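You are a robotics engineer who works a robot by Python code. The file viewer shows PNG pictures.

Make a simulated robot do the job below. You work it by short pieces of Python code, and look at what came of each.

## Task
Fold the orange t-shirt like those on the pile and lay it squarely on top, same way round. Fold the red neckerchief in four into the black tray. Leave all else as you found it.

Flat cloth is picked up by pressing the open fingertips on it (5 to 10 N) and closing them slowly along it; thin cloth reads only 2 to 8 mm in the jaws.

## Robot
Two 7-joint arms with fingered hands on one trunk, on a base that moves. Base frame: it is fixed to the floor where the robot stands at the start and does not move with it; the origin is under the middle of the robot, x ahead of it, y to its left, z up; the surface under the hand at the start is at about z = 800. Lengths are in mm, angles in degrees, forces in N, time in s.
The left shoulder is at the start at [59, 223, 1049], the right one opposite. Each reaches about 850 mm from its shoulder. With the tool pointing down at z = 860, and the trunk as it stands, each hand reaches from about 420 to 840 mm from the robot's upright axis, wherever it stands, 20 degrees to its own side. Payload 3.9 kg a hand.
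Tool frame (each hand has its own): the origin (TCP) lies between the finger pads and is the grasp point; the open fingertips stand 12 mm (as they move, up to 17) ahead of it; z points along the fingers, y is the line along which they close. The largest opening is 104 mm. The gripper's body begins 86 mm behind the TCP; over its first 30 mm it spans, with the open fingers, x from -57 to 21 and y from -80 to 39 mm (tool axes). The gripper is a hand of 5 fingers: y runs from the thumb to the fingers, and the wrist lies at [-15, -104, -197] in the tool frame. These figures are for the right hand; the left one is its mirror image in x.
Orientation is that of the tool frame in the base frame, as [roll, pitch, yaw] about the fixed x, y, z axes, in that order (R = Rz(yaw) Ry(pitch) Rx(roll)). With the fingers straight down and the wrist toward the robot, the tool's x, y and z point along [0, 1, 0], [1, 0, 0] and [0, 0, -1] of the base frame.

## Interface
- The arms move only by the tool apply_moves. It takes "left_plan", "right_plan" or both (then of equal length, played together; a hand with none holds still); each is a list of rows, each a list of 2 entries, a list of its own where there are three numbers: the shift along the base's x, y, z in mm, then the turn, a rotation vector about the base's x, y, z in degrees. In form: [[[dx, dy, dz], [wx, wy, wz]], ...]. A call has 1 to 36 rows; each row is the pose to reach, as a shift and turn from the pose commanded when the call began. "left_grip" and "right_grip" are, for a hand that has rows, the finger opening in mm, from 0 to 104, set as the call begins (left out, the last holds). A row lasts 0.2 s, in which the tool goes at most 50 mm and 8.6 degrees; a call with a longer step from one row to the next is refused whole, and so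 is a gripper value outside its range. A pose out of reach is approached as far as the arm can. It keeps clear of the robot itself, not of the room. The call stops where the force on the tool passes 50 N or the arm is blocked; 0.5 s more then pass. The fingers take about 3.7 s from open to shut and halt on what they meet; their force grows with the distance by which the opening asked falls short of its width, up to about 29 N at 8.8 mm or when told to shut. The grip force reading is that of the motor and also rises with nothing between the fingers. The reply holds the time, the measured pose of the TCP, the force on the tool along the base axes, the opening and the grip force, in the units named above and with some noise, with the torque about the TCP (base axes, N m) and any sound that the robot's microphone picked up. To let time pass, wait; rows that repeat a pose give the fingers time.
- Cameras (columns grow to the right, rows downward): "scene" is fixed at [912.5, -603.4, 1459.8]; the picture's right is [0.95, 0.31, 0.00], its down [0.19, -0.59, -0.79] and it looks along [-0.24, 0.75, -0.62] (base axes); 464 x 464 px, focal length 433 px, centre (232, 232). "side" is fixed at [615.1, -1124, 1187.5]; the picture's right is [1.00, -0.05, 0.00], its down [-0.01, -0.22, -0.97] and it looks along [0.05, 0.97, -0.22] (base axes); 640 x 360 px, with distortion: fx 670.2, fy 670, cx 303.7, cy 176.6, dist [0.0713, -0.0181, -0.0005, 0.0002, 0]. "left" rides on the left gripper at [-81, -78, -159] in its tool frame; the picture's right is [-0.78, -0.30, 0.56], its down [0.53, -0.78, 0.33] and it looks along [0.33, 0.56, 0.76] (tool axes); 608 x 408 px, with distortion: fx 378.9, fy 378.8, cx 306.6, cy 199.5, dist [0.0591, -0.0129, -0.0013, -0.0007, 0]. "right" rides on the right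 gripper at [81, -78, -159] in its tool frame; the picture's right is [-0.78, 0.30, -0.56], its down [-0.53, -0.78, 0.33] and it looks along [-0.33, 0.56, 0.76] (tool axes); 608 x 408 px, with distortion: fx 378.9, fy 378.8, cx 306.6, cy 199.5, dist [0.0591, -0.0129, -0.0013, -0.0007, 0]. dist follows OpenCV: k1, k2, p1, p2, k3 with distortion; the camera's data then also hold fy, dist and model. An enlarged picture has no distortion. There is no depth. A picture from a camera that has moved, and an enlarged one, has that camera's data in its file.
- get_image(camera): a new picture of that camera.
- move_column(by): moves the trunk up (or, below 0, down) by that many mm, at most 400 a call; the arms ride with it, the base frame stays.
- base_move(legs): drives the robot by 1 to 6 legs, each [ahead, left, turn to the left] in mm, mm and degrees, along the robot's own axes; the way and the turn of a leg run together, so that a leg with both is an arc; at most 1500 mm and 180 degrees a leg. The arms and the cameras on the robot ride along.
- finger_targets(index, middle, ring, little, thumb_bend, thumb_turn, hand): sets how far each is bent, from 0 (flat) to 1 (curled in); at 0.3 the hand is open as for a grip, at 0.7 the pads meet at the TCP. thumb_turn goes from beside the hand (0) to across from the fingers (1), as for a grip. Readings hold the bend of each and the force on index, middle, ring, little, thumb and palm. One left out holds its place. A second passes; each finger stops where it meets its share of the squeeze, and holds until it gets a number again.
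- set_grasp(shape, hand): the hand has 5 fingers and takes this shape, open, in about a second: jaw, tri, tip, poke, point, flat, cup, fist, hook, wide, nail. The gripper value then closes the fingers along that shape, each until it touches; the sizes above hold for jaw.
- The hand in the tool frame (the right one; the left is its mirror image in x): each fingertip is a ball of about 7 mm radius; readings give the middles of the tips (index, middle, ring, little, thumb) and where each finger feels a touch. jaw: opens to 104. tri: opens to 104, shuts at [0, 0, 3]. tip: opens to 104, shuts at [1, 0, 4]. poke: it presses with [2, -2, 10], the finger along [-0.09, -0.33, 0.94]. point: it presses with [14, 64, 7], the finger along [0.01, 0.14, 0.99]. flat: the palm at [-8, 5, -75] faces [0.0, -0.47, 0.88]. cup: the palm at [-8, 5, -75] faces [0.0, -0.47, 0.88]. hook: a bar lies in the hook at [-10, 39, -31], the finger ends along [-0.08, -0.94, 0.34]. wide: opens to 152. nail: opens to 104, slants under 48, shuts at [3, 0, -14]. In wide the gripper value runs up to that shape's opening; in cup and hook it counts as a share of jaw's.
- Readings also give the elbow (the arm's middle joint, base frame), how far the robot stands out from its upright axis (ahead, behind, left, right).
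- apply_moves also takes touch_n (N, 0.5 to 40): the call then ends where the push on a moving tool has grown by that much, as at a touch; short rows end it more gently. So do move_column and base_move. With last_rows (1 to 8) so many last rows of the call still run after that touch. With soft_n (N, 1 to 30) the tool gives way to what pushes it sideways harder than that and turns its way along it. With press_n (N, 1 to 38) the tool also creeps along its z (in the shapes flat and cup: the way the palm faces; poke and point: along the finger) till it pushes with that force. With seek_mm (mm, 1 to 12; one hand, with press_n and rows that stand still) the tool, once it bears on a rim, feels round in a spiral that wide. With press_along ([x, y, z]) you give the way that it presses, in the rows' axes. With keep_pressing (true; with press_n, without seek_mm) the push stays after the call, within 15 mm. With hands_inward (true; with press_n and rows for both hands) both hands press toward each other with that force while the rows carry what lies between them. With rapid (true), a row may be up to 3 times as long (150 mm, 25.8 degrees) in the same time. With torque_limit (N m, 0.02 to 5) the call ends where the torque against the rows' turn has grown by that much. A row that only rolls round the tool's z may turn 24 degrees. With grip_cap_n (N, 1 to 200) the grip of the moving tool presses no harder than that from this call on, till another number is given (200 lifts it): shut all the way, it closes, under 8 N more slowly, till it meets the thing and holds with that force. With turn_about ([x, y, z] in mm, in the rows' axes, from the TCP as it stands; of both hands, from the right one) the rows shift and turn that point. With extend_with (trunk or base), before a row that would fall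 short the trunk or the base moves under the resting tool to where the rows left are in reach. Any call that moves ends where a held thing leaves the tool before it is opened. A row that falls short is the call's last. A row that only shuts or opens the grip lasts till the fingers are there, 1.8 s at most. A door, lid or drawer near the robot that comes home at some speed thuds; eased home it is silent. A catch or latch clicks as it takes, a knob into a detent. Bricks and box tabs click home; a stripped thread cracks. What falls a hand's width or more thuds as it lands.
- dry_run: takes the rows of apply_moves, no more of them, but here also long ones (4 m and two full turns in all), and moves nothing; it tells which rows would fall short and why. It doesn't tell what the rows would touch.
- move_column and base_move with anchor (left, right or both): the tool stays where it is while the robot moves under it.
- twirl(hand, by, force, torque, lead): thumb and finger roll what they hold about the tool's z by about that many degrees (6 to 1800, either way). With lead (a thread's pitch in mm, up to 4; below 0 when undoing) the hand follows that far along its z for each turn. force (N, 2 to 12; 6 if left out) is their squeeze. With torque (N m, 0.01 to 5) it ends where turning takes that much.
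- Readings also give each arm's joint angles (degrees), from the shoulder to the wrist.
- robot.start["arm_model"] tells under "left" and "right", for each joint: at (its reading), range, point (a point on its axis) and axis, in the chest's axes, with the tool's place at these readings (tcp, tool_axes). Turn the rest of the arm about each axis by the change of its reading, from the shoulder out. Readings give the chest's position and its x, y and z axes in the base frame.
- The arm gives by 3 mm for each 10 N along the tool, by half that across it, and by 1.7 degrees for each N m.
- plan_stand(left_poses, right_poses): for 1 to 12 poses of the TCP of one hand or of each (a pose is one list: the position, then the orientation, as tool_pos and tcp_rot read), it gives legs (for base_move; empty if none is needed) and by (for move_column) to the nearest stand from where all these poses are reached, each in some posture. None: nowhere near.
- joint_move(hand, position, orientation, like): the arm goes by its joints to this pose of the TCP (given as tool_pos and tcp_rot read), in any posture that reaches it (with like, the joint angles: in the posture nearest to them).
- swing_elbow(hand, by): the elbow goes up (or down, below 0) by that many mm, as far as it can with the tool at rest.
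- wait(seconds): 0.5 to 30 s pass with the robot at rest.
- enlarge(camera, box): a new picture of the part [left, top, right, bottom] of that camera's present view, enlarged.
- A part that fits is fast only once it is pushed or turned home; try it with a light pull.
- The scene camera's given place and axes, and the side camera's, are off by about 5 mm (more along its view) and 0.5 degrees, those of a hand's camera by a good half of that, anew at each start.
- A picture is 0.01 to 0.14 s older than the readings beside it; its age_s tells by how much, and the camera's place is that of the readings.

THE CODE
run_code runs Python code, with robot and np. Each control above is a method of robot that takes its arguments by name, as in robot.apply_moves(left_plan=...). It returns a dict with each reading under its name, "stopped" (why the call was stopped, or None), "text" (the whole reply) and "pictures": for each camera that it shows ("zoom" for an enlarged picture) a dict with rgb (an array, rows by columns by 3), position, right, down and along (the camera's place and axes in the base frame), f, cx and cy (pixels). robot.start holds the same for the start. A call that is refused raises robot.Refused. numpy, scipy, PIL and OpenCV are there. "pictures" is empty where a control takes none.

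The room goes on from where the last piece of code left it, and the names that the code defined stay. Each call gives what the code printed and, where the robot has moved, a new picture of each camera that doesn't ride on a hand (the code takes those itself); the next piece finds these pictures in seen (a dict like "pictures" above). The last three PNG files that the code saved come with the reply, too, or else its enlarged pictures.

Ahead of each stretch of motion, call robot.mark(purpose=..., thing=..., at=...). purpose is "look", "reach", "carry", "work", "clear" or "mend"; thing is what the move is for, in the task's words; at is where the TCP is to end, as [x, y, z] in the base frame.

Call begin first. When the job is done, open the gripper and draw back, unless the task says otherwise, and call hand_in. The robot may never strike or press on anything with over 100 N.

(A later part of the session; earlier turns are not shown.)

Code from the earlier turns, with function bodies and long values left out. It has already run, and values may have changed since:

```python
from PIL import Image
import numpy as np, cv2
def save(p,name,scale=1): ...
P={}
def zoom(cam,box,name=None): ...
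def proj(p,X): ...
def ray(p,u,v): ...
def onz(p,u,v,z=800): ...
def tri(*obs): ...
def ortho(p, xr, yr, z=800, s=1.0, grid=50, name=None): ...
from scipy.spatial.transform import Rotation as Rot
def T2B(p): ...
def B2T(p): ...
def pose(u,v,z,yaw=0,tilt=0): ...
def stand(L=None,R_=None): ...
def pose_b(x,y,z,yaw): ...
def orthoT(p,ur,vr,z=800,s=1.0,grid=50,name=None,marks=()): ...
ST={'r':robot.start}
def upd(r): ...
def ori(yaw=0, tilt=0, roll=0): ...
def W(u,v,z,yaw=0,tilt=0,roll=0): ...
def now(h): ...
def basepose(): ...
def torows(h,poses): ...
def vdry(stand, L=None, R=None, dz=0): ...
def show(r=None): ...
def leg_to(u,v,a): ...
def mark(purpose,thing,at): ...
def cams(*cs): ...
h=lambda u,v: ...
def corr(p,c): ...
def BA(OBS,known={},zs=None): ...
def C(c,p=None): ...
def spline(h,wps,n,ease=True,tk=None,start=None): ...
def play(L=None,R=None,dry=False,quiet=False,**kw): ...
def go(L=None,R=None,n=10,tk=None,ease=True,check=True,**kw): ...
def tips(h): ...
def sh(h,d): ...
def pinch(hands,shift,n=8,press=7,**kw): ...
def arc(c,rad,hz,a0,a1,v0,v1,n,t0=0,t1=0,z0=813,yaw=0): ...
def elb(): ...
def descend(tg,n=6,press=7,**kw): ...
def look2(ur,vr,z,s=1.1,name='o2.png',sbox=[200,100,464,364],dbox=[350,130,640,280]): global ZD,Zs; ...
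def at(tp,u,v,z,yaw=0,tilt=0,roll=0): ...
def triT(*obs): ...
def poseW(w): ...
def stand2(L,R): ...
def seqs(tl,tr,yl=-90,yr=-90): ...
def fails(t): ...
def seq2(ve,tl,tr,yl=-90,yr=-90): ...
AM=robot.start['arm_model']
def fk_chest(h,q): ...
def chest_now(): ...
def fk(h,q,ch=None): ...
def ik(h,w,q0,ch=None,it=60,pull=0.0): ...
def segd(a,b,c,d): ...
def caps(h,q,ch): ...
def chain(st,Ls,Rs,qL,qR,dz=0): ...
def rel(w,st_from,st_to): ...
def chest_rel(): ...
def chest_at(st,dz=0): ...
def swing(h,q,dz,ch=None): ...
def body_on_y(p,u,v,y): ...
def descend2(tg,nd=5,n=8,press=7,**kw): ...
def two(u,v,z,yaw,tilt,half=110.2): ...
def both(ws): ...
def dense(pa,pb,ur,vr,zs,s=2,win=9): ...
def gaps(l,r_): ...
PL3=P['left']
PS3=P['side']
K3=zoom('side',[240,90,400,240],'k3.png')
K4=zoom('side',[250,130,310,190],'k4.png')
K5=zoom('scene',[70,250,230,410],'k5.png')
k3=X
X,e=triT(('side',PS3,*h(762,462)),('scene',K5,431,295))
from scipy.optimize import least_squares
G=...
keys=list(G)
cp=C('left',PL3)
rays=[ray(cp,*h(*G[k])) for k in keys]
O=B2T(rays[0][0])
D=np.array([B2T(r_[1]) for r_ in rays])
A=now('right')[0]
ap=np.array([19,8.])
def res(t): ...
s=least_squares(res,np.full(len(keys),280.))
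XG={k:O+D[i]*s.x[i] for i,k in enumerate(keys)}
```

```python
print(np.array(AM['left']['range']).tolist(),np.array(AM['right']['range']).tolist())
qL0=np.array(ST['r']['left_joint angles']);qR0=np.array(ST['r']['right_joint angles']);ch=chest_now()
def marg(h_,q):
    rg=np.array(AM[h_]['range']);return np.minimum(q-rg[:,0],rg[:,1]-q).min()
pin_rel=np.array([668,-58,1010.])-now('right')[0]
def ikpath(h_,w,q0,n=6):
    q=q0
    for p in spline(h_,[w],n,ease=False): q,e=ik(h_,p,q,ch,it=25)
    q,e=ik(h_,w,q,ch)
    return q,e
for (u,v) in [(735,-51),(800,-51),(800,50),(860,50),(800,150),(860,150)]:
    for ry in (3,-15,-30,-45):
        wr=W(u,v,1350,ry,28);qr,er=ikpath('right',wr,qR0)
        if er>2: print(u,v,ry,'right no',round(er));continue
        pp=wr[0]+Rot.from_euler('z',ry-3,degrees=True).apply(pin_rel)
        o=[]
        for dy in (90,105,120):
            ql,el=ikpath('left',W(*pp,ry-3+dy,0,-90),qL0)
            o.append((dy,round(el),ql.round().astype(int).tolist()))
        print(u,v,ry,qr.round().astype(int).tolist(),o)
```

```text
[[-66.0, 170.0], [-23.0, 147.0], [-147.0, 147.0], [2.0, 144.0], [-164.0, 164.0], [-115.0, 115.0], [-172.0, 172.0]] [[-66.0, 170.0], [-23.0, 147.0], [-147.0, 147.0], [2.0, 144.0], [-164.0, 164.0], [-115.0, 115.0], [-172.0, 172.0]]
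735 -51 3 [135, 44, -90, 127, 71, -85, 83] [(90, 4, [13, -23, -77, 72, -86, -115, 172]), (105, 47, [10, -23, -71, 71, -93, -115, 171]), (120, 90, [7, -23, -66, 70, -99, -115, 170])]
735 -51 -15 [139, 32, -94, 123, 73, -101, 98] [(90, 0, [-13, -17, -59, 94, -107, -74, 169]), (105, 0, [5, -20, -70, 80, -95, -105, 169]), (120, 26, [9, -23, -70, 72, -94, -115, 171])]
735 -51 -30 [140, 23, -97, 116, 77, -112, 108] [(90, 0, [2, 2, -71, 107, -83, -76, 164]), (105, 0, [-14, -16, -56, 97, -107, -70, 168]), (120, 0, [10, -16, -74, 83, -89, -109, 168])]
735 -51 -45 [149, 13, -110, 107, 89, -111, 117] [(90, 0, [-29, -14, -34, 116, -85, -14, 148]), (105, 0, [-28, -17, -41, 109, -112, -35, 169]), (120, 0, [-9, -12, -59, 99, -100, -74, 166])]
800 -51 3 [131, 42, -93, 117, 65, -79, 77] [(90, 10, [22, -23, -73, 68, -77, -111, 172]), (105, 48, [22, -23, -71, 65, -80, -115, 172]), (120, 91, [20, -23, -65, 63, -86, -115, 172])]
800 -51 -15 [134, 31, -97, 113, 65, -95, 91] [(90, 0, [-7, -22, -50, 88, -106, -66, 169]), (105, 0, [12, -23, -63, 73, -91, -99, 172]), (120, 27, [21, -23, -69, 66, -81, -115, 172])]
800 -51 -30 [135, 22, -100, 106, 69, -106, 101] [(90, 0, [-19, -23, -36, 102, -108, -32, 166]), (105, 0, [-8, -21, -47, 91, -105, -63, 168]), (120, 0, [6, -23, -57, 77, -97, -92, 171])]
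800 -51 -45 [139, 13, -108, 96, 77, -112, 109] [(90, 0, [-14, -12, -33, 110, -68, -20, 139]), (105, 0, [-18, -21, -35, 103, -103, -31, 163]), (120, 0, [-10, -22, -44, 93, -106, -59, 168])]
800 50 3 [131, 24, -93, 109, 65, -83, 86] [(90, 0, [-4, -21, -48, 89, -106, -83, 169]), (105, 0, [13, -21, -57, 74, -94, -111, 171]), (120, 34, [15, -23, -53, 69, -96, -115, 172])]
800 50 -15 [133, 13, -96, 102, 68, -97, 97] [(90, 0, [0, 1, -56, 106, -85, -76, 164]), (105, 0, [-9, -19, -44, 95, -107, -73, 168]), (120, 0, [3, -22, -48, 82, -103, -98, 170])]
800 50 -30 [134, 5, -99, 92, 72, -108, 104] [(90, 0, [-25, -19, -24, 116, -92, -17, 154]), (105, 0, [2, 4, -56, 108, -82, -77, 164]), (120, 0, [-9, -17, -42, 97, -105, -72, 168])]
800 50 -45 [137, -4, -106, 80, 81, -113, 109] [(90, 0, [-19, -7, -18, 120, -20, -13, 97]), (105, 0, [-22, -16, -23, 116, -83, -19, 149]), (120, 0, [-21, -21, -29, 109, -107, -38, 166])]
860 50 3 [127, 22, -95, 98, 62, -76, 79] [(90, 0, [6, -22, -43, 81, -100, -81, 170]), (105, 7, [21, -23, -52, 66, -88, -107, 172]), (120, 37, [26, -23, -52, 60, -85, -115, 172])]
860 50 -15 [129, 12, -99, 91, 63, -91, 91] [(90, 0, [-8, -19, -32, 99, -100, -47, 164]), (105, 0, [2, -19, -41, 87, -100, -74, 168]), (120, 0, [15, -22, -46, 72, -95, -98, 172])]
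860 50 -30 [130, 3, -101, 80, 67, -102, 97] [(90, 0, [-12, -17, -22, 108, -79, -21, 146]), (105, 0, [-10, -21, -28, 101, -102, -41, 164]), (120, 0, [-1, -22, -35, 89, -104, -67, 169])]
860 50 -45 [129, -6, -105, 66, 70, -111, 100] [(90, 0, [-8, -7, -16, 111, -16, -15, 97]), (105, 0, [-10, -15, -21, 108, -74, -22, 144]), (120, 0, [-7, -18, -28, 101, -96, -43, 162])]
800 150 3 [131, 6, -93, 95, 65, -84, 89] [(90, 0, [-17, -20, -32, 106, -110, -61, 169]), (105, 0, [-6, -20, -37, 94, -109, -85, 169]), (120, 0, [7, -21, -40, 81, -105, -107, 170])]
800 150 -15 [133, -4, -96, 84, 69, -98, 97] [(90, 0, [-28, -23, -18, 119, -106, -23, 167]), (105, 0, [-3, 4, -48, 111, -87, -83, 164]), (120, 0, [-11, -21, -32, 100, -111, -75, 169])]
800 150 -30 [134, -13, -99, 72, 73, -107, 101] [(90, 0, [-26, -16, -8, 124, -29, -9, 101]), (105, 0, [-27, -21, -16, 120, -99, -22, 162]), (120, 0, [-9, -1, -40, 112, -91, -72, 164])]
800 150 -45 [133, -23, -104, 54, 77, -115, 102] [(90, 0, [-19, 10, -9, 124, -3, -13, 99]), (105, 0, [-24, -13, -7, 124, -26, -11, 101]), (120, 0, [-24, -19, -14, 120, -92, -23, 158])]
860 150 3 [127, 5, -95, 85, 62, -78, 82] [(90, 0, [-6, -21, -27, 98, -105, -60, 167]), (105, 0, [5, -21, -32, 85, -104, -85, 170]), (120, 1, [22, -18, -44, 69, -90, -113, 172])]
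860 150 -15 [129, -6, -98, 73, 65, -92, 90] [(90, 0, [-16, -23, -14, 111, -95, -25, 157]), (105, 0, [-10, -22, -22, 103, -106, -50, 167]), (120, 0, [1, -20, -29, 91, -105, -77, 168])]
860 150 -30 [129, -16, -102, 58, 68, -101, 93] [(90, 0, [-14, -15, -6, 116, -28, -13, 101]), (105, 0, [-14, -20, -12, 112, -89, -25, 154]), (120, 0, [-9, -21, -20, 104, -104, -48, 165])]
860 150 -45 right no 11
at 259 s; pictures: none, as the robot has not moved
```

```python
import itertools
def pinL(wr,ry,dy,roll=-90,back=0,tilt=0):
    pp=wr[0]+Rot.from_euler('z',ry-3,degrees=True).apply(pin_rel)
    w=W(*pp,ry-3+dy,tilt,roll)
    return (w[0]-back*w[1].apply([0,0,1]),w[1])
for (u,v) in [(880,100),(930,50),(930,150),(900,200)]:
    for ry in (-10,-25):
        wr=W(u,v,1350,ry,28)
        for dy in (100,115):
            a=pinL(wr,ry,dy,back=70);b=pinL(wr,ry,dy)
            L=spline('left',[a],8,ease=False)+[b];R=spline('right',[wr],8,ease=False)+[wr]
            t=play(L,R,dry=True)
            print(u,v,ry,dy,t[:420].replace('\n',' | '))
```

```text
880 100 -10 100 every row is in reach
880 100 -10 115 every row is in reach
880 100 -25 100 every row is in reach
880 100 -25 115 every row is in reach
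930 50 -10 100 left hand would fall short: row 9 (row 9: the arm would meet the robot's body; short by 4.0 mm and 0.0 degrees; the last pose is in reach with the trunk moved by -50.0 mm; with extend_with the robot looks for a place from which the rows are in reach)
930 50 -10 115 left hand would fall short: row 8, 9 (row 8: the arm would meet the robot's body; short by 4.0 mm and 6.0 degrees; no clear posture reaches the last pose from here; it does with the base -71.0 mm ahead and -71.0 to the left; it does with the tool turned by [1.0, 11.0, -11.0] degrees about the base axes; with extend_with the robo
930 50 -25 100 every row is in reach
930 50 -25 115 every row is in reach
930 150 -10 100 every row is in reach
930 150 -10 115 every row is in reach
930 150 -25 100 every row is in reach
930 150 -25 115 every row is in reach
900 200 -10 100 every row is in reach
900 200 -10 115 every row is in reach
900 200 -25 100 right hand would fall short: row 8, 9 (row 8: the arm would meet the robot's body; short by 19.0 mm and 2.0 degrees; no clear posture reaches the last pose from here; it does with the base 100.0 mm ahead and 0.0 to the left; it does with the tool turned by [10.0, -9.0, 7.0] degrees about the base axes; with extend_with the robot
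900 200 -25 115 right hand would fall short: row 8, 9 (row 8: the arm would meet the robot's body; short by 19.0 mm and 2.0 degrees; no clear posture reaches the last pose from here; it does with the base 100.0 mm ahead and 0.0 to the left; it does with the tool turned by [10.0, -9.0, 7.0] degrees about the base axes; with extend_with the robot
at 259 s; pictures: scene, side
```

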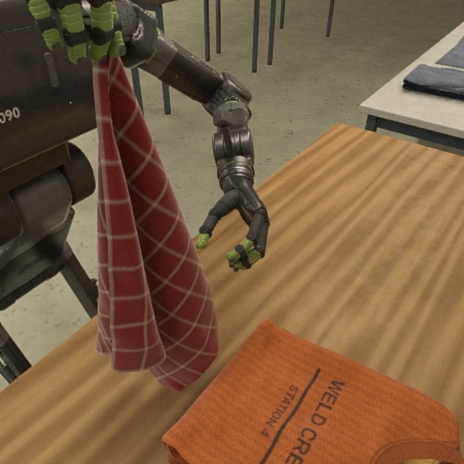

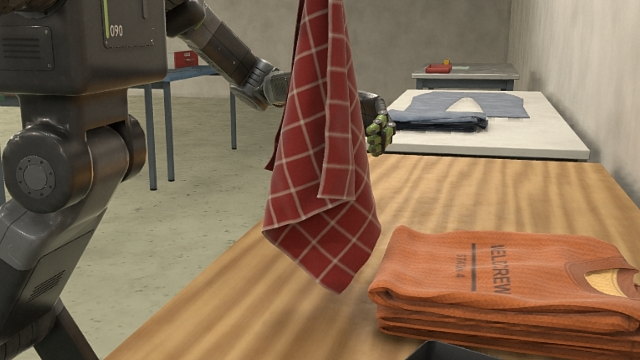

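```python
A0=now('right')
cloud0={'k3':k3,'k4':np.array([738,-125,979.]),'k1':np.array([751,-30,815.]),'nf':np.array([658,-95,920.]),'k4f':np.array([774,-63,963.]),'ff':np.array([797,23,896.])}
cloud0.update(XG)
ST1=(394,699,-25)
def RF(a,l,z,yaw=0,tilt=0,roll=0,st=None):
    st=st or basepose();Q=Rot.from_euler('z',st[2],degrees=True)
    p=Q.apply([a,l,z])+[st[0],st[1],0]
    return W(*p,yaw+st[2],tilt,roll)
mark('carry','red neckerchief',RF(405,-115,1350,st=ST1)[0])
lg=leg_to(*ST1);print(lg)
upd(robot.base_move(legs=[lg]));show()
```

```text
[-77.25195899657929, 638.4454999436983, -24.8]
t 263.4 stopped: None base [387.1 703.7 -24.8]
  left [ 781.4  555.4 1029.6] yaw/tilt/roll [-24.7  -0.4 -69.8] F [ 0.6 -2.  -3.7] w 40.3 gf 0.0 ff [0.0, 0.0, 0.0, 0.0, 0.1, 0.0] q [27.0, 48.4, -49.3, 120.6, 42.5, -23.4, 87.2]
  right [ 712.7  430.  1349.6] yaw/tilt/roll [-21.6  28.2  -0.2] F [-0.1  0.5 -0.1] w 0.0 gf 29.0 ff [0.0, 0.1, 0.1, 0.0, 0.0, 0.0] q [135.7, 43.9, -89.9, 127.9, 70.8, -85.4, 82.8]
at 263 s; pictures: scene, side
```

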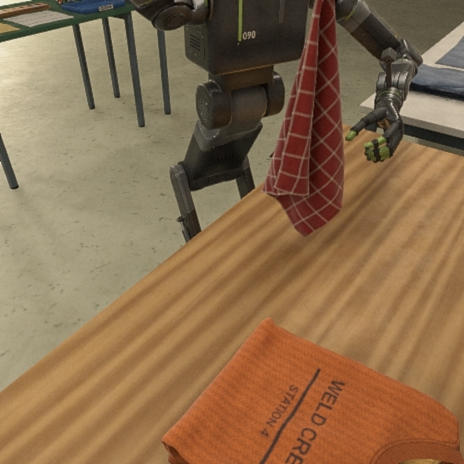

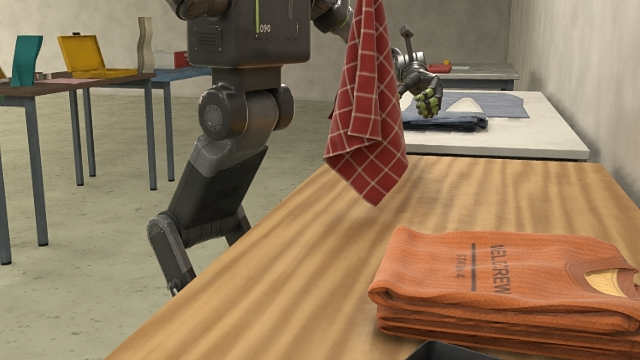

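```python
def yawof(R): 
    x=R.apply([1,0,0]);return np.degrees(np.arctan2(x[1],x[0]))-90
def cloudat(wr):
    Q=Rot.from_euler('z',yawof(wr[1])-yawof(A0[1]),degrees=True)
    return {k:wr[0]+Q.apply(v-A0[0]) for k,v in cloud0.items()}
def handpts(w,op=30):
    o=op/2+7
    pts=np.array([[-6,o,3],[11,o,4],[28,o,0],[43,o,-15],[0,-o,2],[0,-o-12,-25],[0,-45,-60],[-6,o+18,-20],[28,o+18,-22],[-6,45,-60],[40,45,-60],[-81,-78,-159]])
    return w[0]+w[1].apply(pts)
wr=RF(570,66,1352,-22,28)
Q=Rot.from_euler('z',yawof(wr[1])-yawof(A0[1]),degrees=True)
pp=wr[0]+Q.apply(pin_rel);ly=yawof(wr[1])-3+105
wp=W(*pp,ly,0,-90);print(pp,ly)
pre=(wp[0]-75*wp[1].apply([0,0,1])+10*wp[1].apply([0,1,0]),wp[1])
Lw=[RF(405,85,1022,35,0,-80),pre]
Rw=[RF(510,-70,1352,-8,28),wr]
L=spline('left',Lw,18,tk=[1,2]);R=spline('right',Rw,18,tk=[1,2])
print([round(min(np.linalg.norm(a-b) for a in handpts(l) for b in cloudat(r_).values())) for l,r_ in zip(L,R)])
print(play(L,R,dry=True))
print(gaps(L,R))
cams('left');save(P['left'],'l.png',2)
K7=zoom('side',[300,80,420,210],'k7.png')
```

```text
[ 883.37074316  570.90603609 1012.1       ] 55.199999999999996
[37, 40, 45, 52, 63, 77, 92, 103, 111, 118, 121, 114, 99, 84, 72, 63, 58, 56]
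every row is in reach
[296, 301, 308, 309, 310, 312, 316, 321, 326, 332, 336, 325, 300, 298, 298, 297, 297, 297]
at 268 s; pictures: scene, side, l.png, k7.png
```

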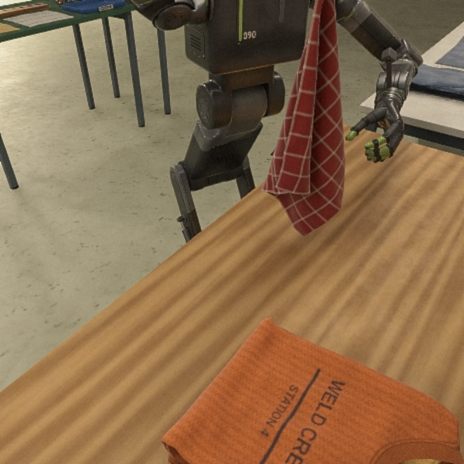

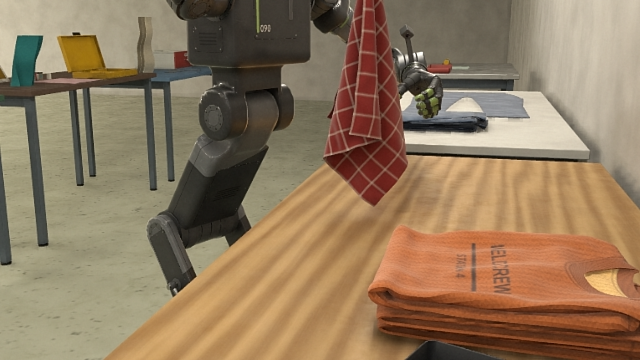

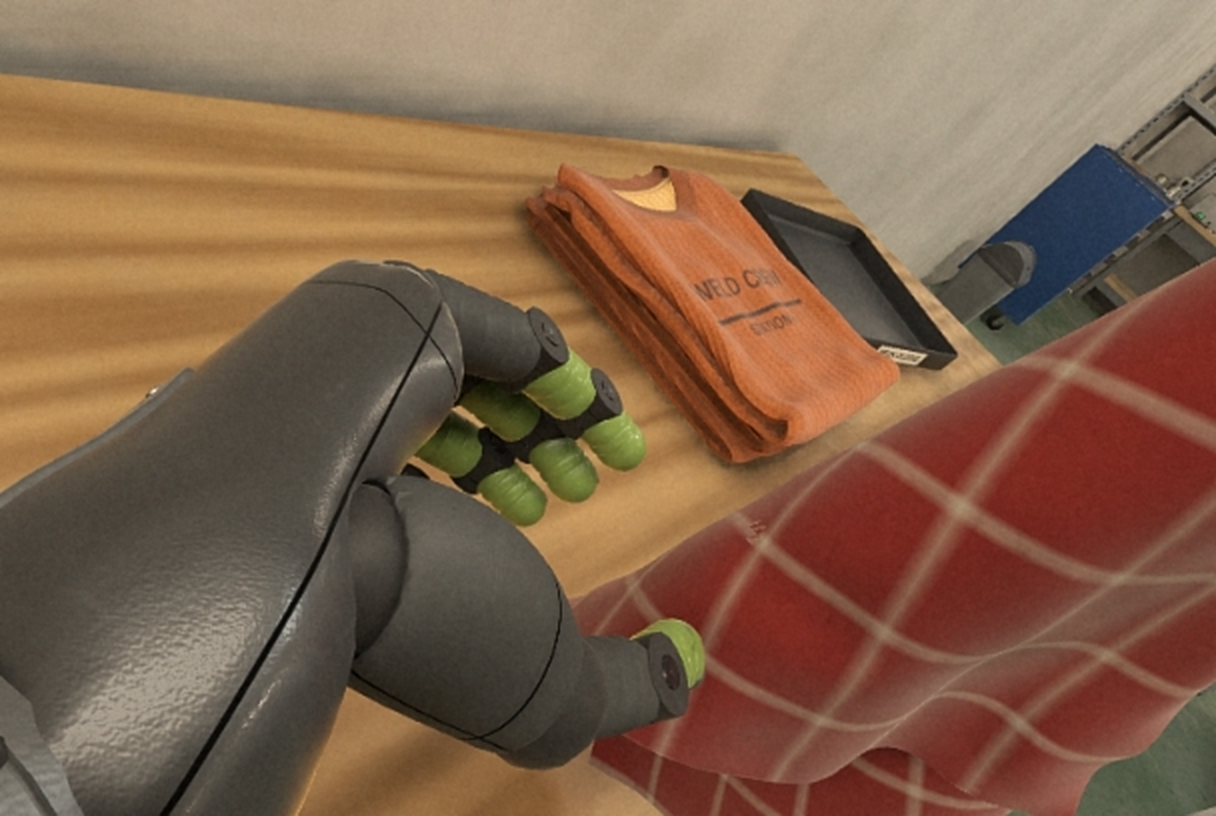

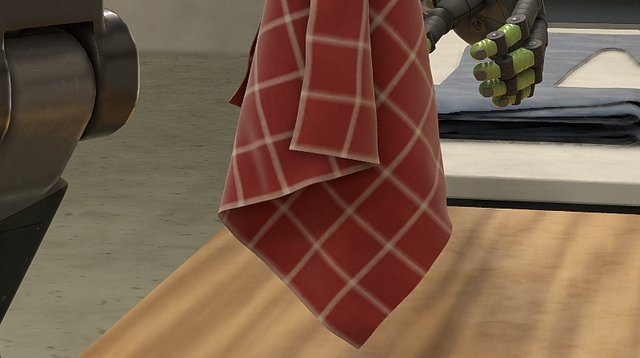

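```python
Lw=[RF(405,70,1022,35,0,-80),pre]
L=spline('left',Lw,18,tk=[1,2]);R=spline('right',Rw,18,tk=[1,2])
print([round(min(np.linalg.norm(a-b) for a in handpts(l) for b in cloudat(r_).values())) for l,r_ in zip(L,R)])
t=play(L,R,dry=True);assert 'every row' in t,t
mark('reach','free corner of the red neckerchief',pre[0])
play(L,R,left_grip=32)
cams('left');PL4=P['left'];save(PL4,'l.png',2)
K8=zoom('side',[370,70,490,200],'k8.png')
```

```text
[36, 37, 40, 44, 53, 65, 80, 90, 100, 110, 117, 107, 94, 81, 71, 63, 58, 56]
t 272.9 stopped: None base [387.1 703.7 -24.8]
  left [ 828.2  623.4 1012.3] yaw/tilt/roll [ 55.1  -0.  -89.8] F [ 1.4 -3.2 -2.9] w 29.8 gf 0.1 ff [0.0, 0.1, 0.1, 0.0, 0.0, 0.1] q [-5.8, 4.0, -40.5, 113.5, -84.0, -68.2, 162.1]
  right [ 932.7  524.7 1352.6] yaw/tilt/roll [-47.1  28.4   0.1] F [-0.   0.4  0.1] w 0.0 gf 29.4 ff [0.0, 0.0, 0.0, 0.0, 0.1, 0.1] q [124.5, -7.5, -96.8, 64.6, 59.8, -95.4, 87.2]
at 274 s; pictures: scene, side, l.png, k8.png
```

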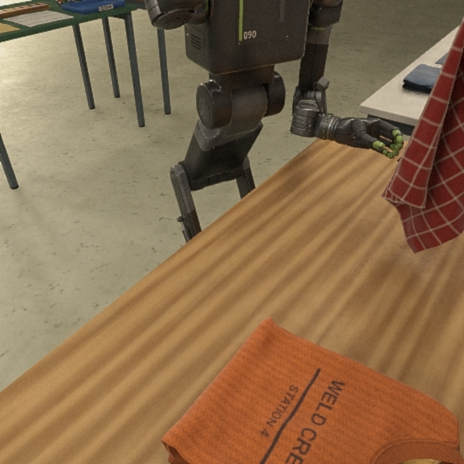

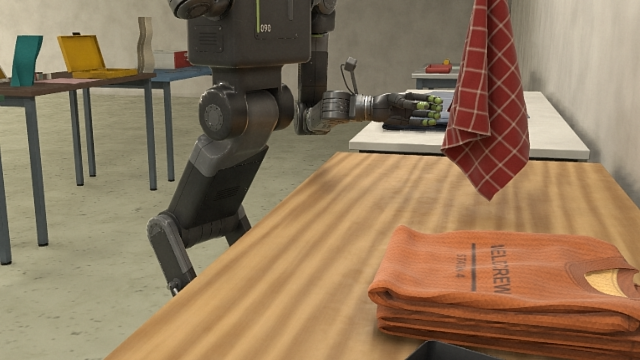

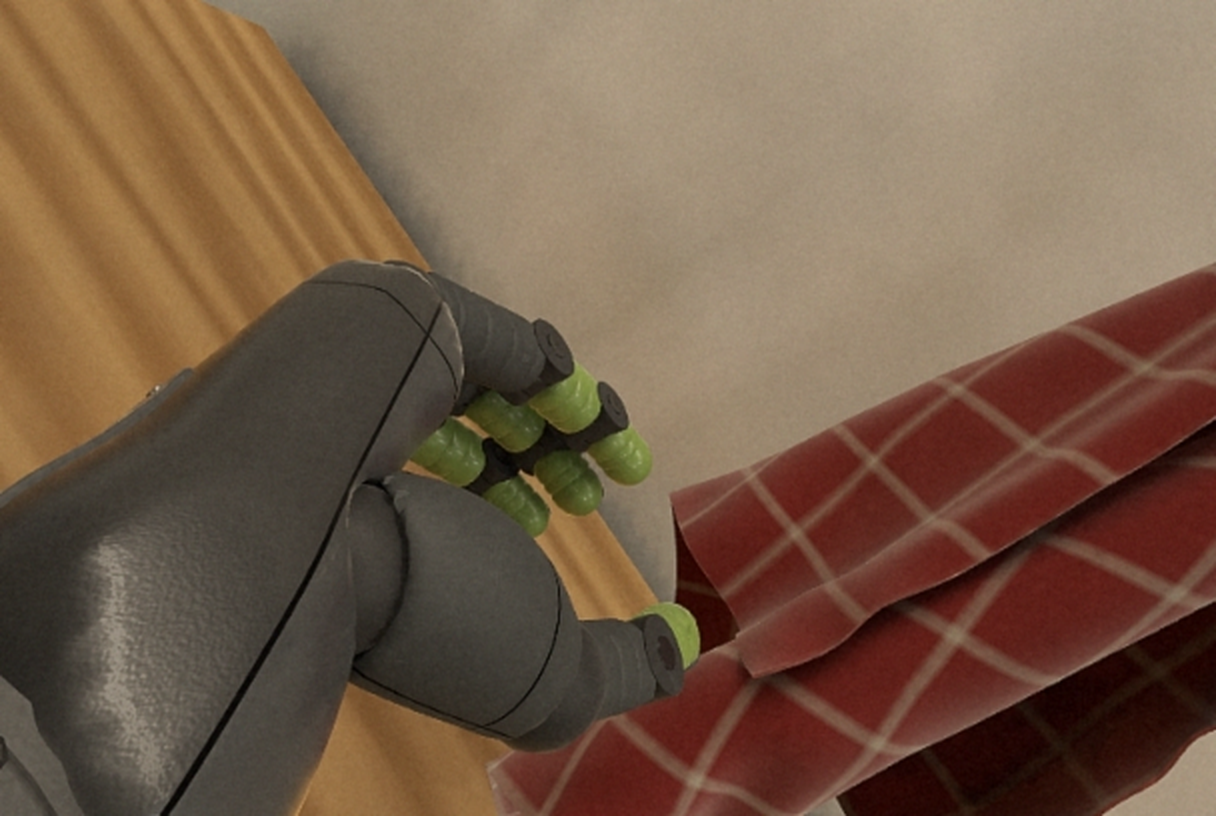

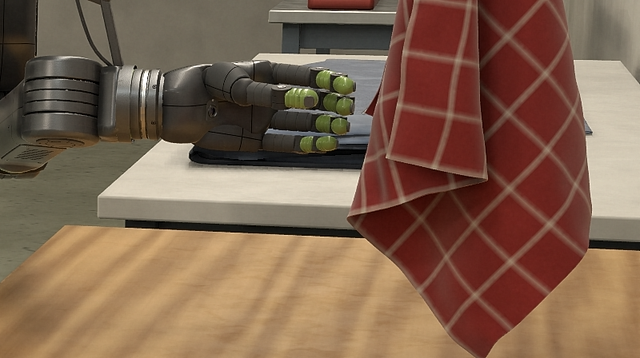

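```python
import time
time.sleep(3)
cams('left');PL5=P['left']
KL5=zoom('left',[300,220,500,400],'kl5.png')
K9=zoom('side',[420,90,480,150],'k9.png')
K10=zoom('scene',[370,120,440,190],'k10.png')
cl=cloudat(now('right'))
print('pred k3',cl['k3'].round(),proj(C('left',PL5),T2B(cl['k3']))*2,proj(C('left',KL5),T2B(cl['k3'])),proj(C('side',K9),T2B(cl['k3'])),proj(C('scene',K10),T2B(cl['k3'])))
print(np.abs(PL5['rgb'].astype(float)-PL4['rgb']).mean())
```

```text
pred k3 [ 866.  578. 1002.] [720.81965989 640.75301423] [214.77874972 230.32292451] [307.33001071 127.39602612] [184.76595824 266.23530307]
5.6676892522359825
at 277 s; pictures: kl5.png, k9.png, k10.png
```

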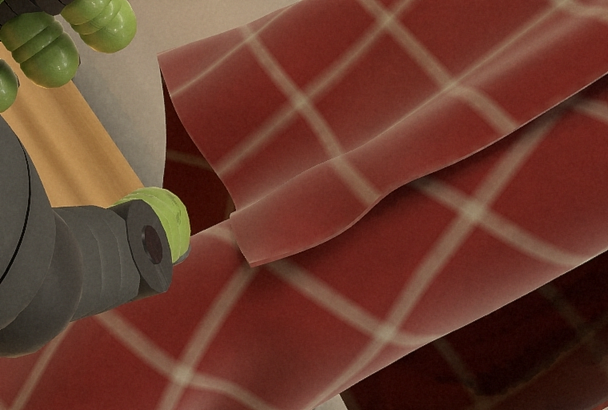

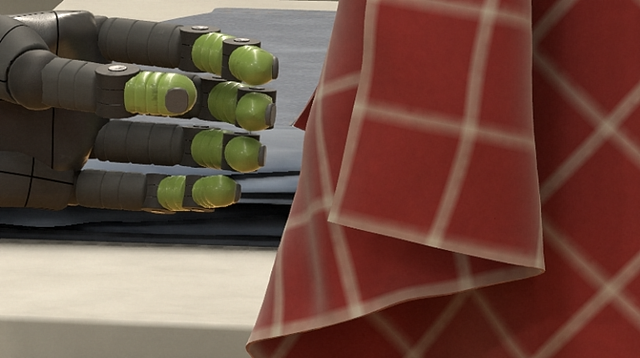

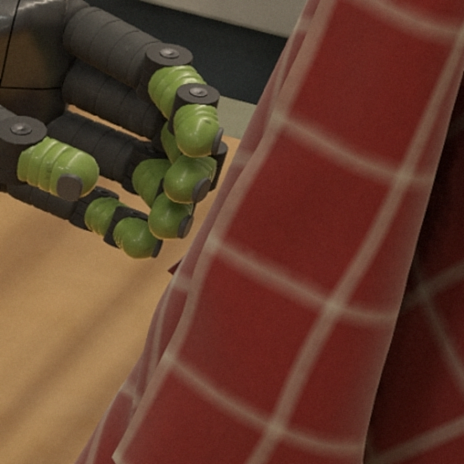

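```python
def triF(*obs):
    X,e=tri(*[(C(c,p),u,v) for c,p,u,v in obs]);return B2T(X),np.round(e,1)
def inL(X): p,R=now('left');return R.inv().apply(X-p).round(1)
X,e=triF(('left',KL5,253,266),('side',K9,293,126),('scene',K10,168,271));print(X.round(),e,inL(X),np.linalg.norm(X-now('right')[0]));k3n=X
tp=tips('left')
print('tips',[inL(t) for t in tp])
print('side',proj(C('side',K9),T2B(tp)).round());print('scene',proj(C('scene',K10),T2B(tp)).round());print('left',proj(C('left',KL5),T2B(tp)).round())
G2={(380,0):(253,266),(350.5,0):(381,196),(312,0):(512,130),(350.5,30):(336,160),(312,30):(455,88),(380,30):(232,213),(350.5,68):(300,104),(312,68):(386,20),(380,68):(218,172),(350.5,107):(247,27),(380,107):(173,93)}
keys=list(G2);cp=C('left',KL5)
rays=[ray(cp,*G2[k]) for k in keys]
O=B2T(rays[0][0]);D=np.array([B2T(r_[1]) for r_ in rays]);A=now('right')[0];k3=k3n
s=least_squares(res,np.full(len(keys),250.))
XG2={k:O+D[i]*s.x[i] for i,k in enumerate(keys)}
for k in sorted(keys,key=lambda k:(-k[0],k[1])): print(k,XG2[k].round(),inL(XG2[k]))
print(np.abs(s.fun).max())
save(PL5,'l.png',2)
K11=zoom('side',[420,100,500,190],'k11.png')
K12=zoom('scene',[365,120,464,230],'k12.png')
```

```text
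[ 862.  566. 1005.] [1.5 2.  1. ] [  7.4 -27.6  60.8] 357.3408736766617
tips [array([-6.6, 23.2,  4.2]), array([10.6, 23.5,  3.6]), array([26.7, 23.8, -0.4]), array([ 43.2,  25.6, -12.3]), array([  0.8, -24.2,   2.9])]
Traceback (most recent call last):
  File "code113", line 7, in <module>
    print('side',proj(C('side',K9),T2B(tp)).round());print('scene',proj(C('scene',K10),T2B(tp)).round());print('left',proj(C('left',KL5),T2B(tp)).round())
                                   ~~~^^^^
  File "code7", line 5, in T2B
    def T2B(p): return RT@np.asarray(p,float)
                       ~~^~~~~~~~~~~~~~~~~~~~
ValueError: matmul: Input operand 1 has a mismatch in its core dimension 0, with gufunc signature (n?,k),(k,m?)->(n?,m?) (size 5 is different from 3)
at 277 s; pictures: none, as the robot has not moved
```

```python
tb=np.array([T2B(t) for t in tp])
print('side',proj(C('side',K9),tb).round().tolist());print('scene',proj(C('scene',K10),tb).round().tolist());print('left',proj(C('left',KL5),tb).round().tolist())
G2={(380,0):(253,266),(350.5,0):(381,196),(312,0):(512,130),(350.5,30):(336,160),(312,30):(455,88),(380,30):(232,213),(350.5,68):(300,104),(312,68):(386,20),(380,68):(218,172),(350.5,107):(247,27),(380,107):(173,93)}
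keys=list(G2);cp=C('left',KL5)
rays=[ray(cp,*G2[k]) for k in keys]
O=B2T(rays[0][0]);D=np.array([B2T(r_[1]) for r_ in rays]);A=now('right')[0];k3=k3n
s=least_squares(res,np.full(len(keys),250.))
XG2={k:O+D[i]*s.x[i] for i,k in enumerate(keys)}
for k in sorted(keys,key=lambda k:(-k[0],k[1])): print(k,XG2[k].round(),inL(XG2[k]))
print(np.abs(s.fun).max())
save(PL5,'l.png',2)
K11=zoom('side',[420,100,500,190],'k11.png')
K12=zoom('scene',[365,120,464,230],'k12.png')
```

```text
side [[260.0, 60.0], [257.0, 105.0], [248.0, 147.0], [224.0, 186.0], [177.0, 89.0]]
scene [[197.0, 130.0], [184.0, 176.0], [166.0, 213.0], [139.0, 239.0], [71.0, 170.0]]
left [[111.0, 21.0], [54.0, 55.0], [-6.0, 83.0], [-90.0, 99.0], [150.0, 225.0]]
(380, 0) [ 862.  566. 1006.] [  5.9 -27.3  60.8]
(380, 30) [889. 572. 999.] [13.  -7.5 79.4]
(380, 68) [924. 574. 989.] [ 22.9  14.5 106.7]
(380, 107) [908. 607. 998.] [14.2 32.  74.4]
(350.5, 0) [ 871.  564. 1042.] [-30.3 -24.1  68.6]
(350.5, 30) [ 897.  569. 1031.] [-19.3  -5.4  87.7]
(350.5, 68) [ 932.  579. 1023.] [-11.1  22.5 110.6]
(350.5, 107) [ 914.  612. 1027.] [-15.4  39.6  77.5]
(312, 0) [ 866.  566. 1078.] [-66.1 -25.2  63.1]
(312, 30) [ 894.  572. 1070.] [-58.1  -4.4  83.6]
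(312, 68) [ 927.  589. 1061.] [-49.5  28.7 100.5]
8.245424570757816
at 277 s; pictures: l.png, k11.png, k12.png
```

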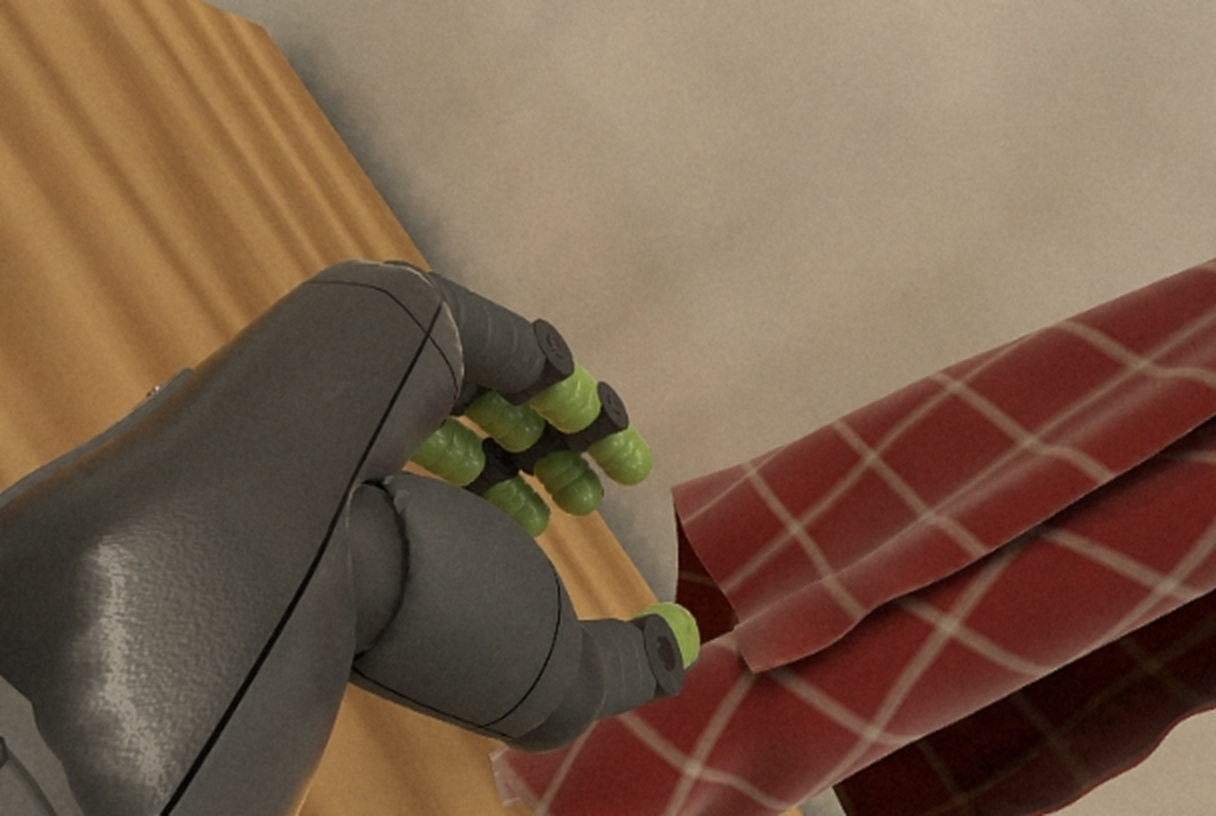

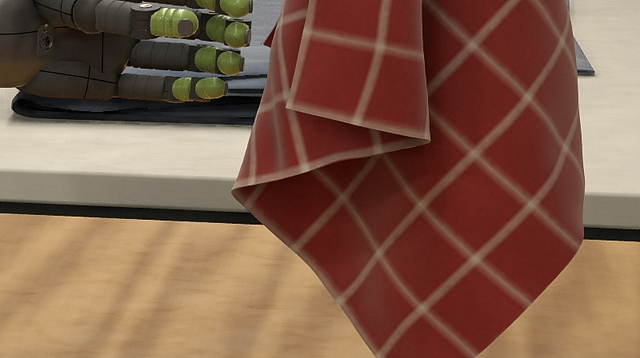

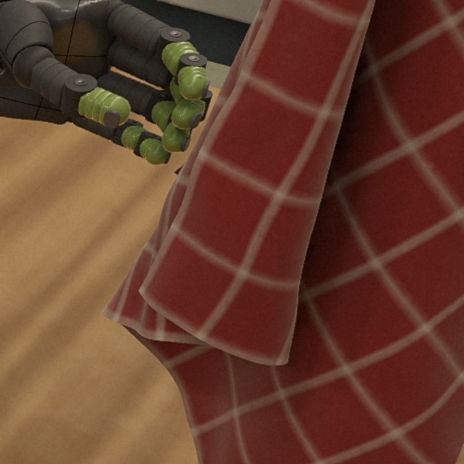

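```python
def silline(cam,pic,p1,p2,z):
    cp=C(cam,pic);o,d1=ray(cp,*p1);_,d2=ray(cp,*p2);o=B2T(o);n=np.cross(B2T(d1),B2T(d2))
    nn=np.linalg.norm(n[:2]);return n[:2]/nn,(n@o-n[2]*z)/nn
import matplotlib
```

```text
Traceback (most recent call last):
  File "code115", line 4, in <module>
    import matplotlib
ModuleNotFoundError: No module named 'matplotlib'
at 277 s; pictures: none, as the robot has not moved
```

```python
def silline(cam,pic,p1,p2,z):
    cp=C(cam,pic);o,d1=ray(cp,*p1);_,d2=ray(cp,*p2);o=B2T(o);n=np.cross(B2T(d1),B2T(d2))
    nn=np.linalg.norm(n[:2]);return n[:2]/nn,(n@o-n[2]*z)/nn
im=np.full((800,800,3),255,np.uint8);S=5
pL,RL=now('left')
def px(X):
    t=RL.inv().apply(np.array([X[0],X[1],pL[2]])-pL);return (int(400-t[1]*S),int(750-t[2]*S))
for g in range(-80,81,10): cv2.line(im,(400-g*S,0),(400-g*S,800),(225,225,225),1);cv2.putText(im,str(g),(400-g*S-10,795),0,0.4,(0,0,0))
for g in range(0,151,10): cv2.line(im,(0,750-g*S),(800,750-g*S),(225,225,225),1);cv2.putText(im,str(g),(2,750-g*S),0,0.4,(0,0,0))
for (cam,pic,p1,p2,col) in [('left',PL5,h(830,790),h(1040,685),(255,0,0)),('side',K9,(300,170),(320,85),(0,150,0)),('scene',K10,(150,335),(200,230),(0,0,255))]:
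    n,c=silline(cam,pic,p1,p2,1015);x0=np.array([870,550.]);x0=x0+n*(c-n@x0);t=np.array([-n[1],n[0]])
    cv2.line(im,px(x0-200*t),px(x0+200*t),col,1)
for a,col in ((380,(255,0,255)),(350.5,(120,0,120))):
    pts=[px(XG2[(a,b)]) for b in (0,30,68,107)]
    cv2.polylines(im,[np.array(pts)],False,col,2)
for t in tips('left'): cv2.circle(im,px(t),7*S,(0,160,0),1)
cp=C('left',PL5)
for p in [(945,625),(880,740),(700,780),(755,672),(1168,585)]:
    o,d=ray(cp,*h(*p));o=B2T(o);d=B2T(d)
    print(p,[(t,inL(o+d*t).round().tolist(),round(np.linalg.norm(o+d*t-A))) for t in (230,250,270,290)])
X,e=triF(('side',K11,232,191),('scene',K12,103,313),('left',PL5,*h(497,800)));print('nf bottom',X.round(),e,inL(X))
Image.fromarray(im).save('top.png')
```

```text
(945, 625) [(230, [-48.0, -37.0, 64.0], 303), (250, [-45.0, -33.0, 83.0], 301), (270, [-42.0, -30.0, 103.0], 301), (290, [-40.0, -26.0, 122.0], 302)]
(880, 740) [(230, [-20.0, -56.0, 60.0], 333), (250, [-14.0, -54.0, 80.0], 334), (270, [-9.0, -52.0, 99.0], 336), (290, [-3.0, -50.0, 118.0], 339)]
(700, 780) [(230, [25.0, -49.0, 42.0], 380), (250, [34.0, -47.0, 60.0], 384), (270, [43.0, -44.0, 77.0], 390), (290, [52.0, -42.0, 95.0], 396)]
(755, 672) [(230, [1.0, -30.0, 49.0], 354), (250, [8.0, -26.0, 68.0], 357), (270, [16.0, -21.0, 86.0], 361), (290, [23.0, -17.0, 104.0], 365)]
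(1168, 585) [(230, [-97.0, -48.0, 68.0], 256), (250, [-98.0, -45.0, 87.0], 250), (270, [-100.0, -43.0, 107.0], 245), (290, [-101.0, -40.0, 127.0], 241)]
nf bottom [847. 571. 917.] [5.  5.4 2.1] [ 95.5 -32.   45.2]
at 277 s; pictures: top.png
```

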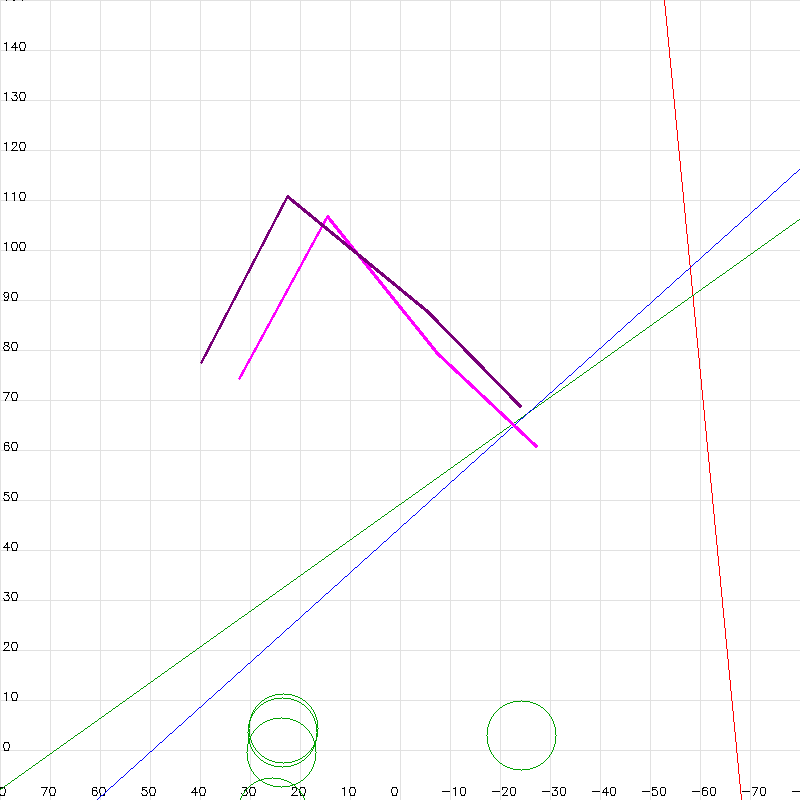

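```python
pL,RL=now('left');y0=yawof(Rot.from_euler('z',0)*ori(55.2))
def TL(x,y,z,dyaw=0): return (pL+RL.apply([x,y,z]),Rot.from_euler('z',dyaw,degrees=True)*RL)
wps=[TL(-4,-21,48,7),TL(-8,-17,76,10)]
L=spline('left',wps,8,tk=[1,1.8])
print([inL(w[0]+w[1].apply([0.8,-24.2,2.9])).tolist() for w in L])
t=play(L,None,dry=True);print(t);assert 'every row' in t
mark('reach','free corner of the red neckerchief',wps[-1][0])
play(L,None)
cams('left');PL6=P['left'];save(PL6,'l.png',2)
KL6=zoom('left',[260,190,460,370],'kl6.png')
K13=zoom('side',[420,90,480,150],'k13.png')
```

```text
[[0.3, -28.5, 10.3], [-0.4, -34.8, 22.1], [-1.5, -40.7, 36.0], [-2.8, -44.3, 49.7], [-4.1, -44.8, 61.4], [-5.4, -44.1, 71.5], [-6.5, -42.2, 78.9], [-7.2, -40.3, 83.1]]
every row is in reach
t 279.1 stopped: None base [387.1 703.7 -24.8]
  left [ 880.5  565.1 1020.1] yaw/tilt/roll [ 65.3  -0.1 -90. ] F [ 1.5 -3.4 -2.5] w 29.8 gf 0.1 ff [0.0, 0.0, 0.0, 0.1, 0.0, 0.0] q [15.8, -1.3, -48.5, 93.7, -78.1, -87.6, 165.2]
  right [ 933.1  524.4 1351.6] yaw/tilt/roll [-46.9  27.8   0.1] F [-0.1  0.2  0. ] w 0.0 gf 28.9 ff [0.0, 0.0, 0.0, 0.0, 0.0, 0.0] q [124.5, -7.5, -96.5, 64.2, 60.2, -95.4, 86.8]
at 280 s; pictures: scene, side, l.png, kl6.png, k13.png
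```

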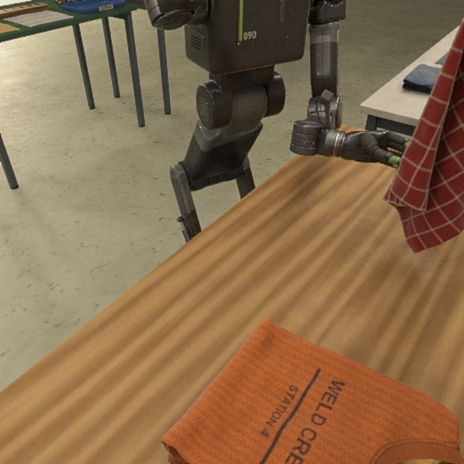

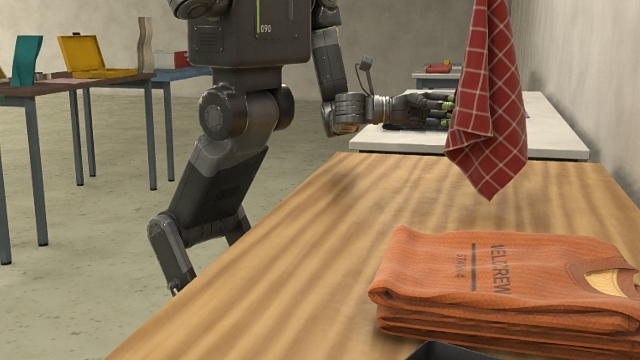

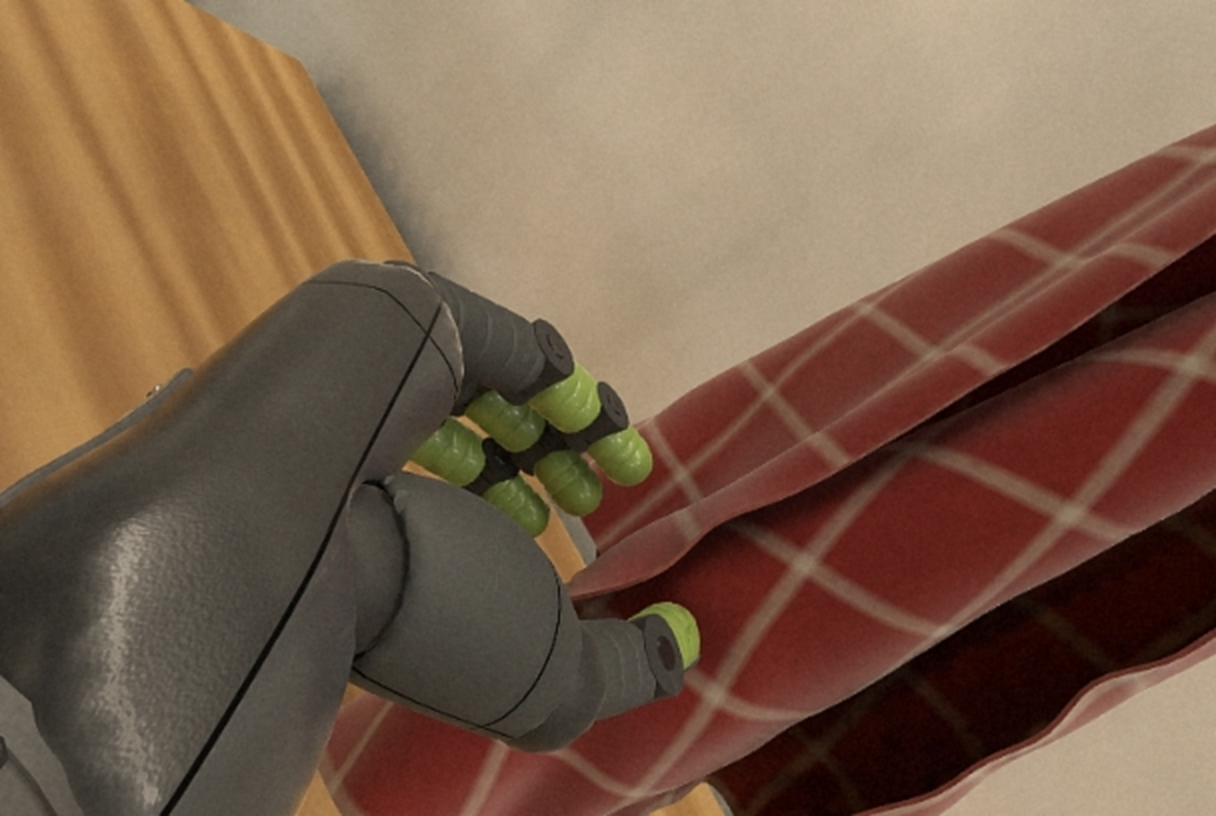

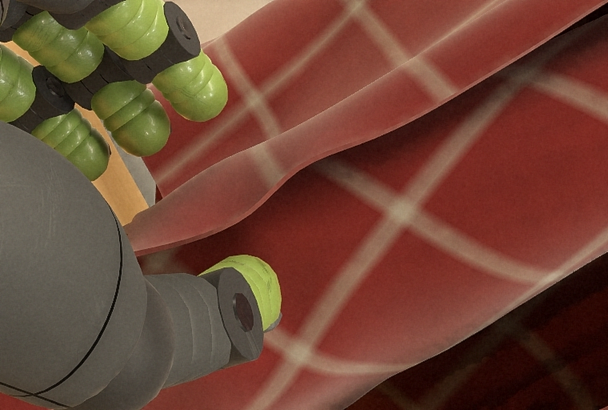

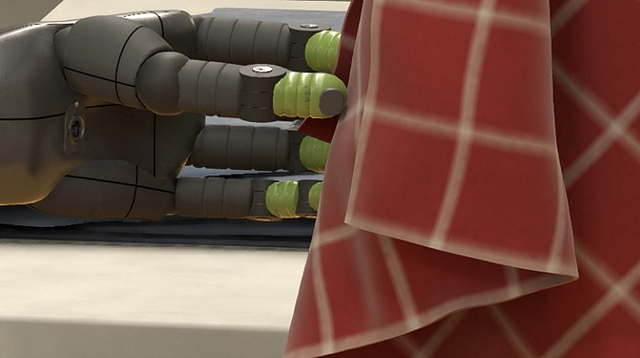

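```python
p,R=now('left');w=(p+R.apply([-4,2,2]),R)
mark('reach','free corner of the red neckerchief',w[0])
play([((p+w[0])/2,R),w]+[w]*4,None,left_grip=0)
cams('left');PL7=P['left'];save(PL7,'l.png',2)
KL7=zoom('left',[260,190,460,370],'kl7.png')
K14=zoom('side',[420,90,480,150],'k14.png')
```

```text
t 282.1 stopped: None base [387.1 703.7 -24.8]
  left [ 882.9  566.5 1023.7] yaw/tilt/roll [ 65.3  -0.1 -90. ] F [ 1.4 -3.2 -2.5] w 0.0 gf 28.7 ff [0.0, 0.0, 0.1, 0.0, 0.0, 0.0] q [16.0, -1.1, -48.2, 94.3, -77.8, -87.4, 164.5]
  right [ 933.   524.4 1351.7] yaw/tilt/roll [-46.9  27.8   0.1] F [-0.1  0.2  0. ] w 0.0 gf 29.4 ff [0.0, 0.0, 0.0, 0.0, 0.0, 0.0] q [124.5, -7.5, -96.5, 64.3, 60.2, -95.4, 86.8]
at 283 s; pictures: scene, side, l.png, kl7.png, k14.png
```

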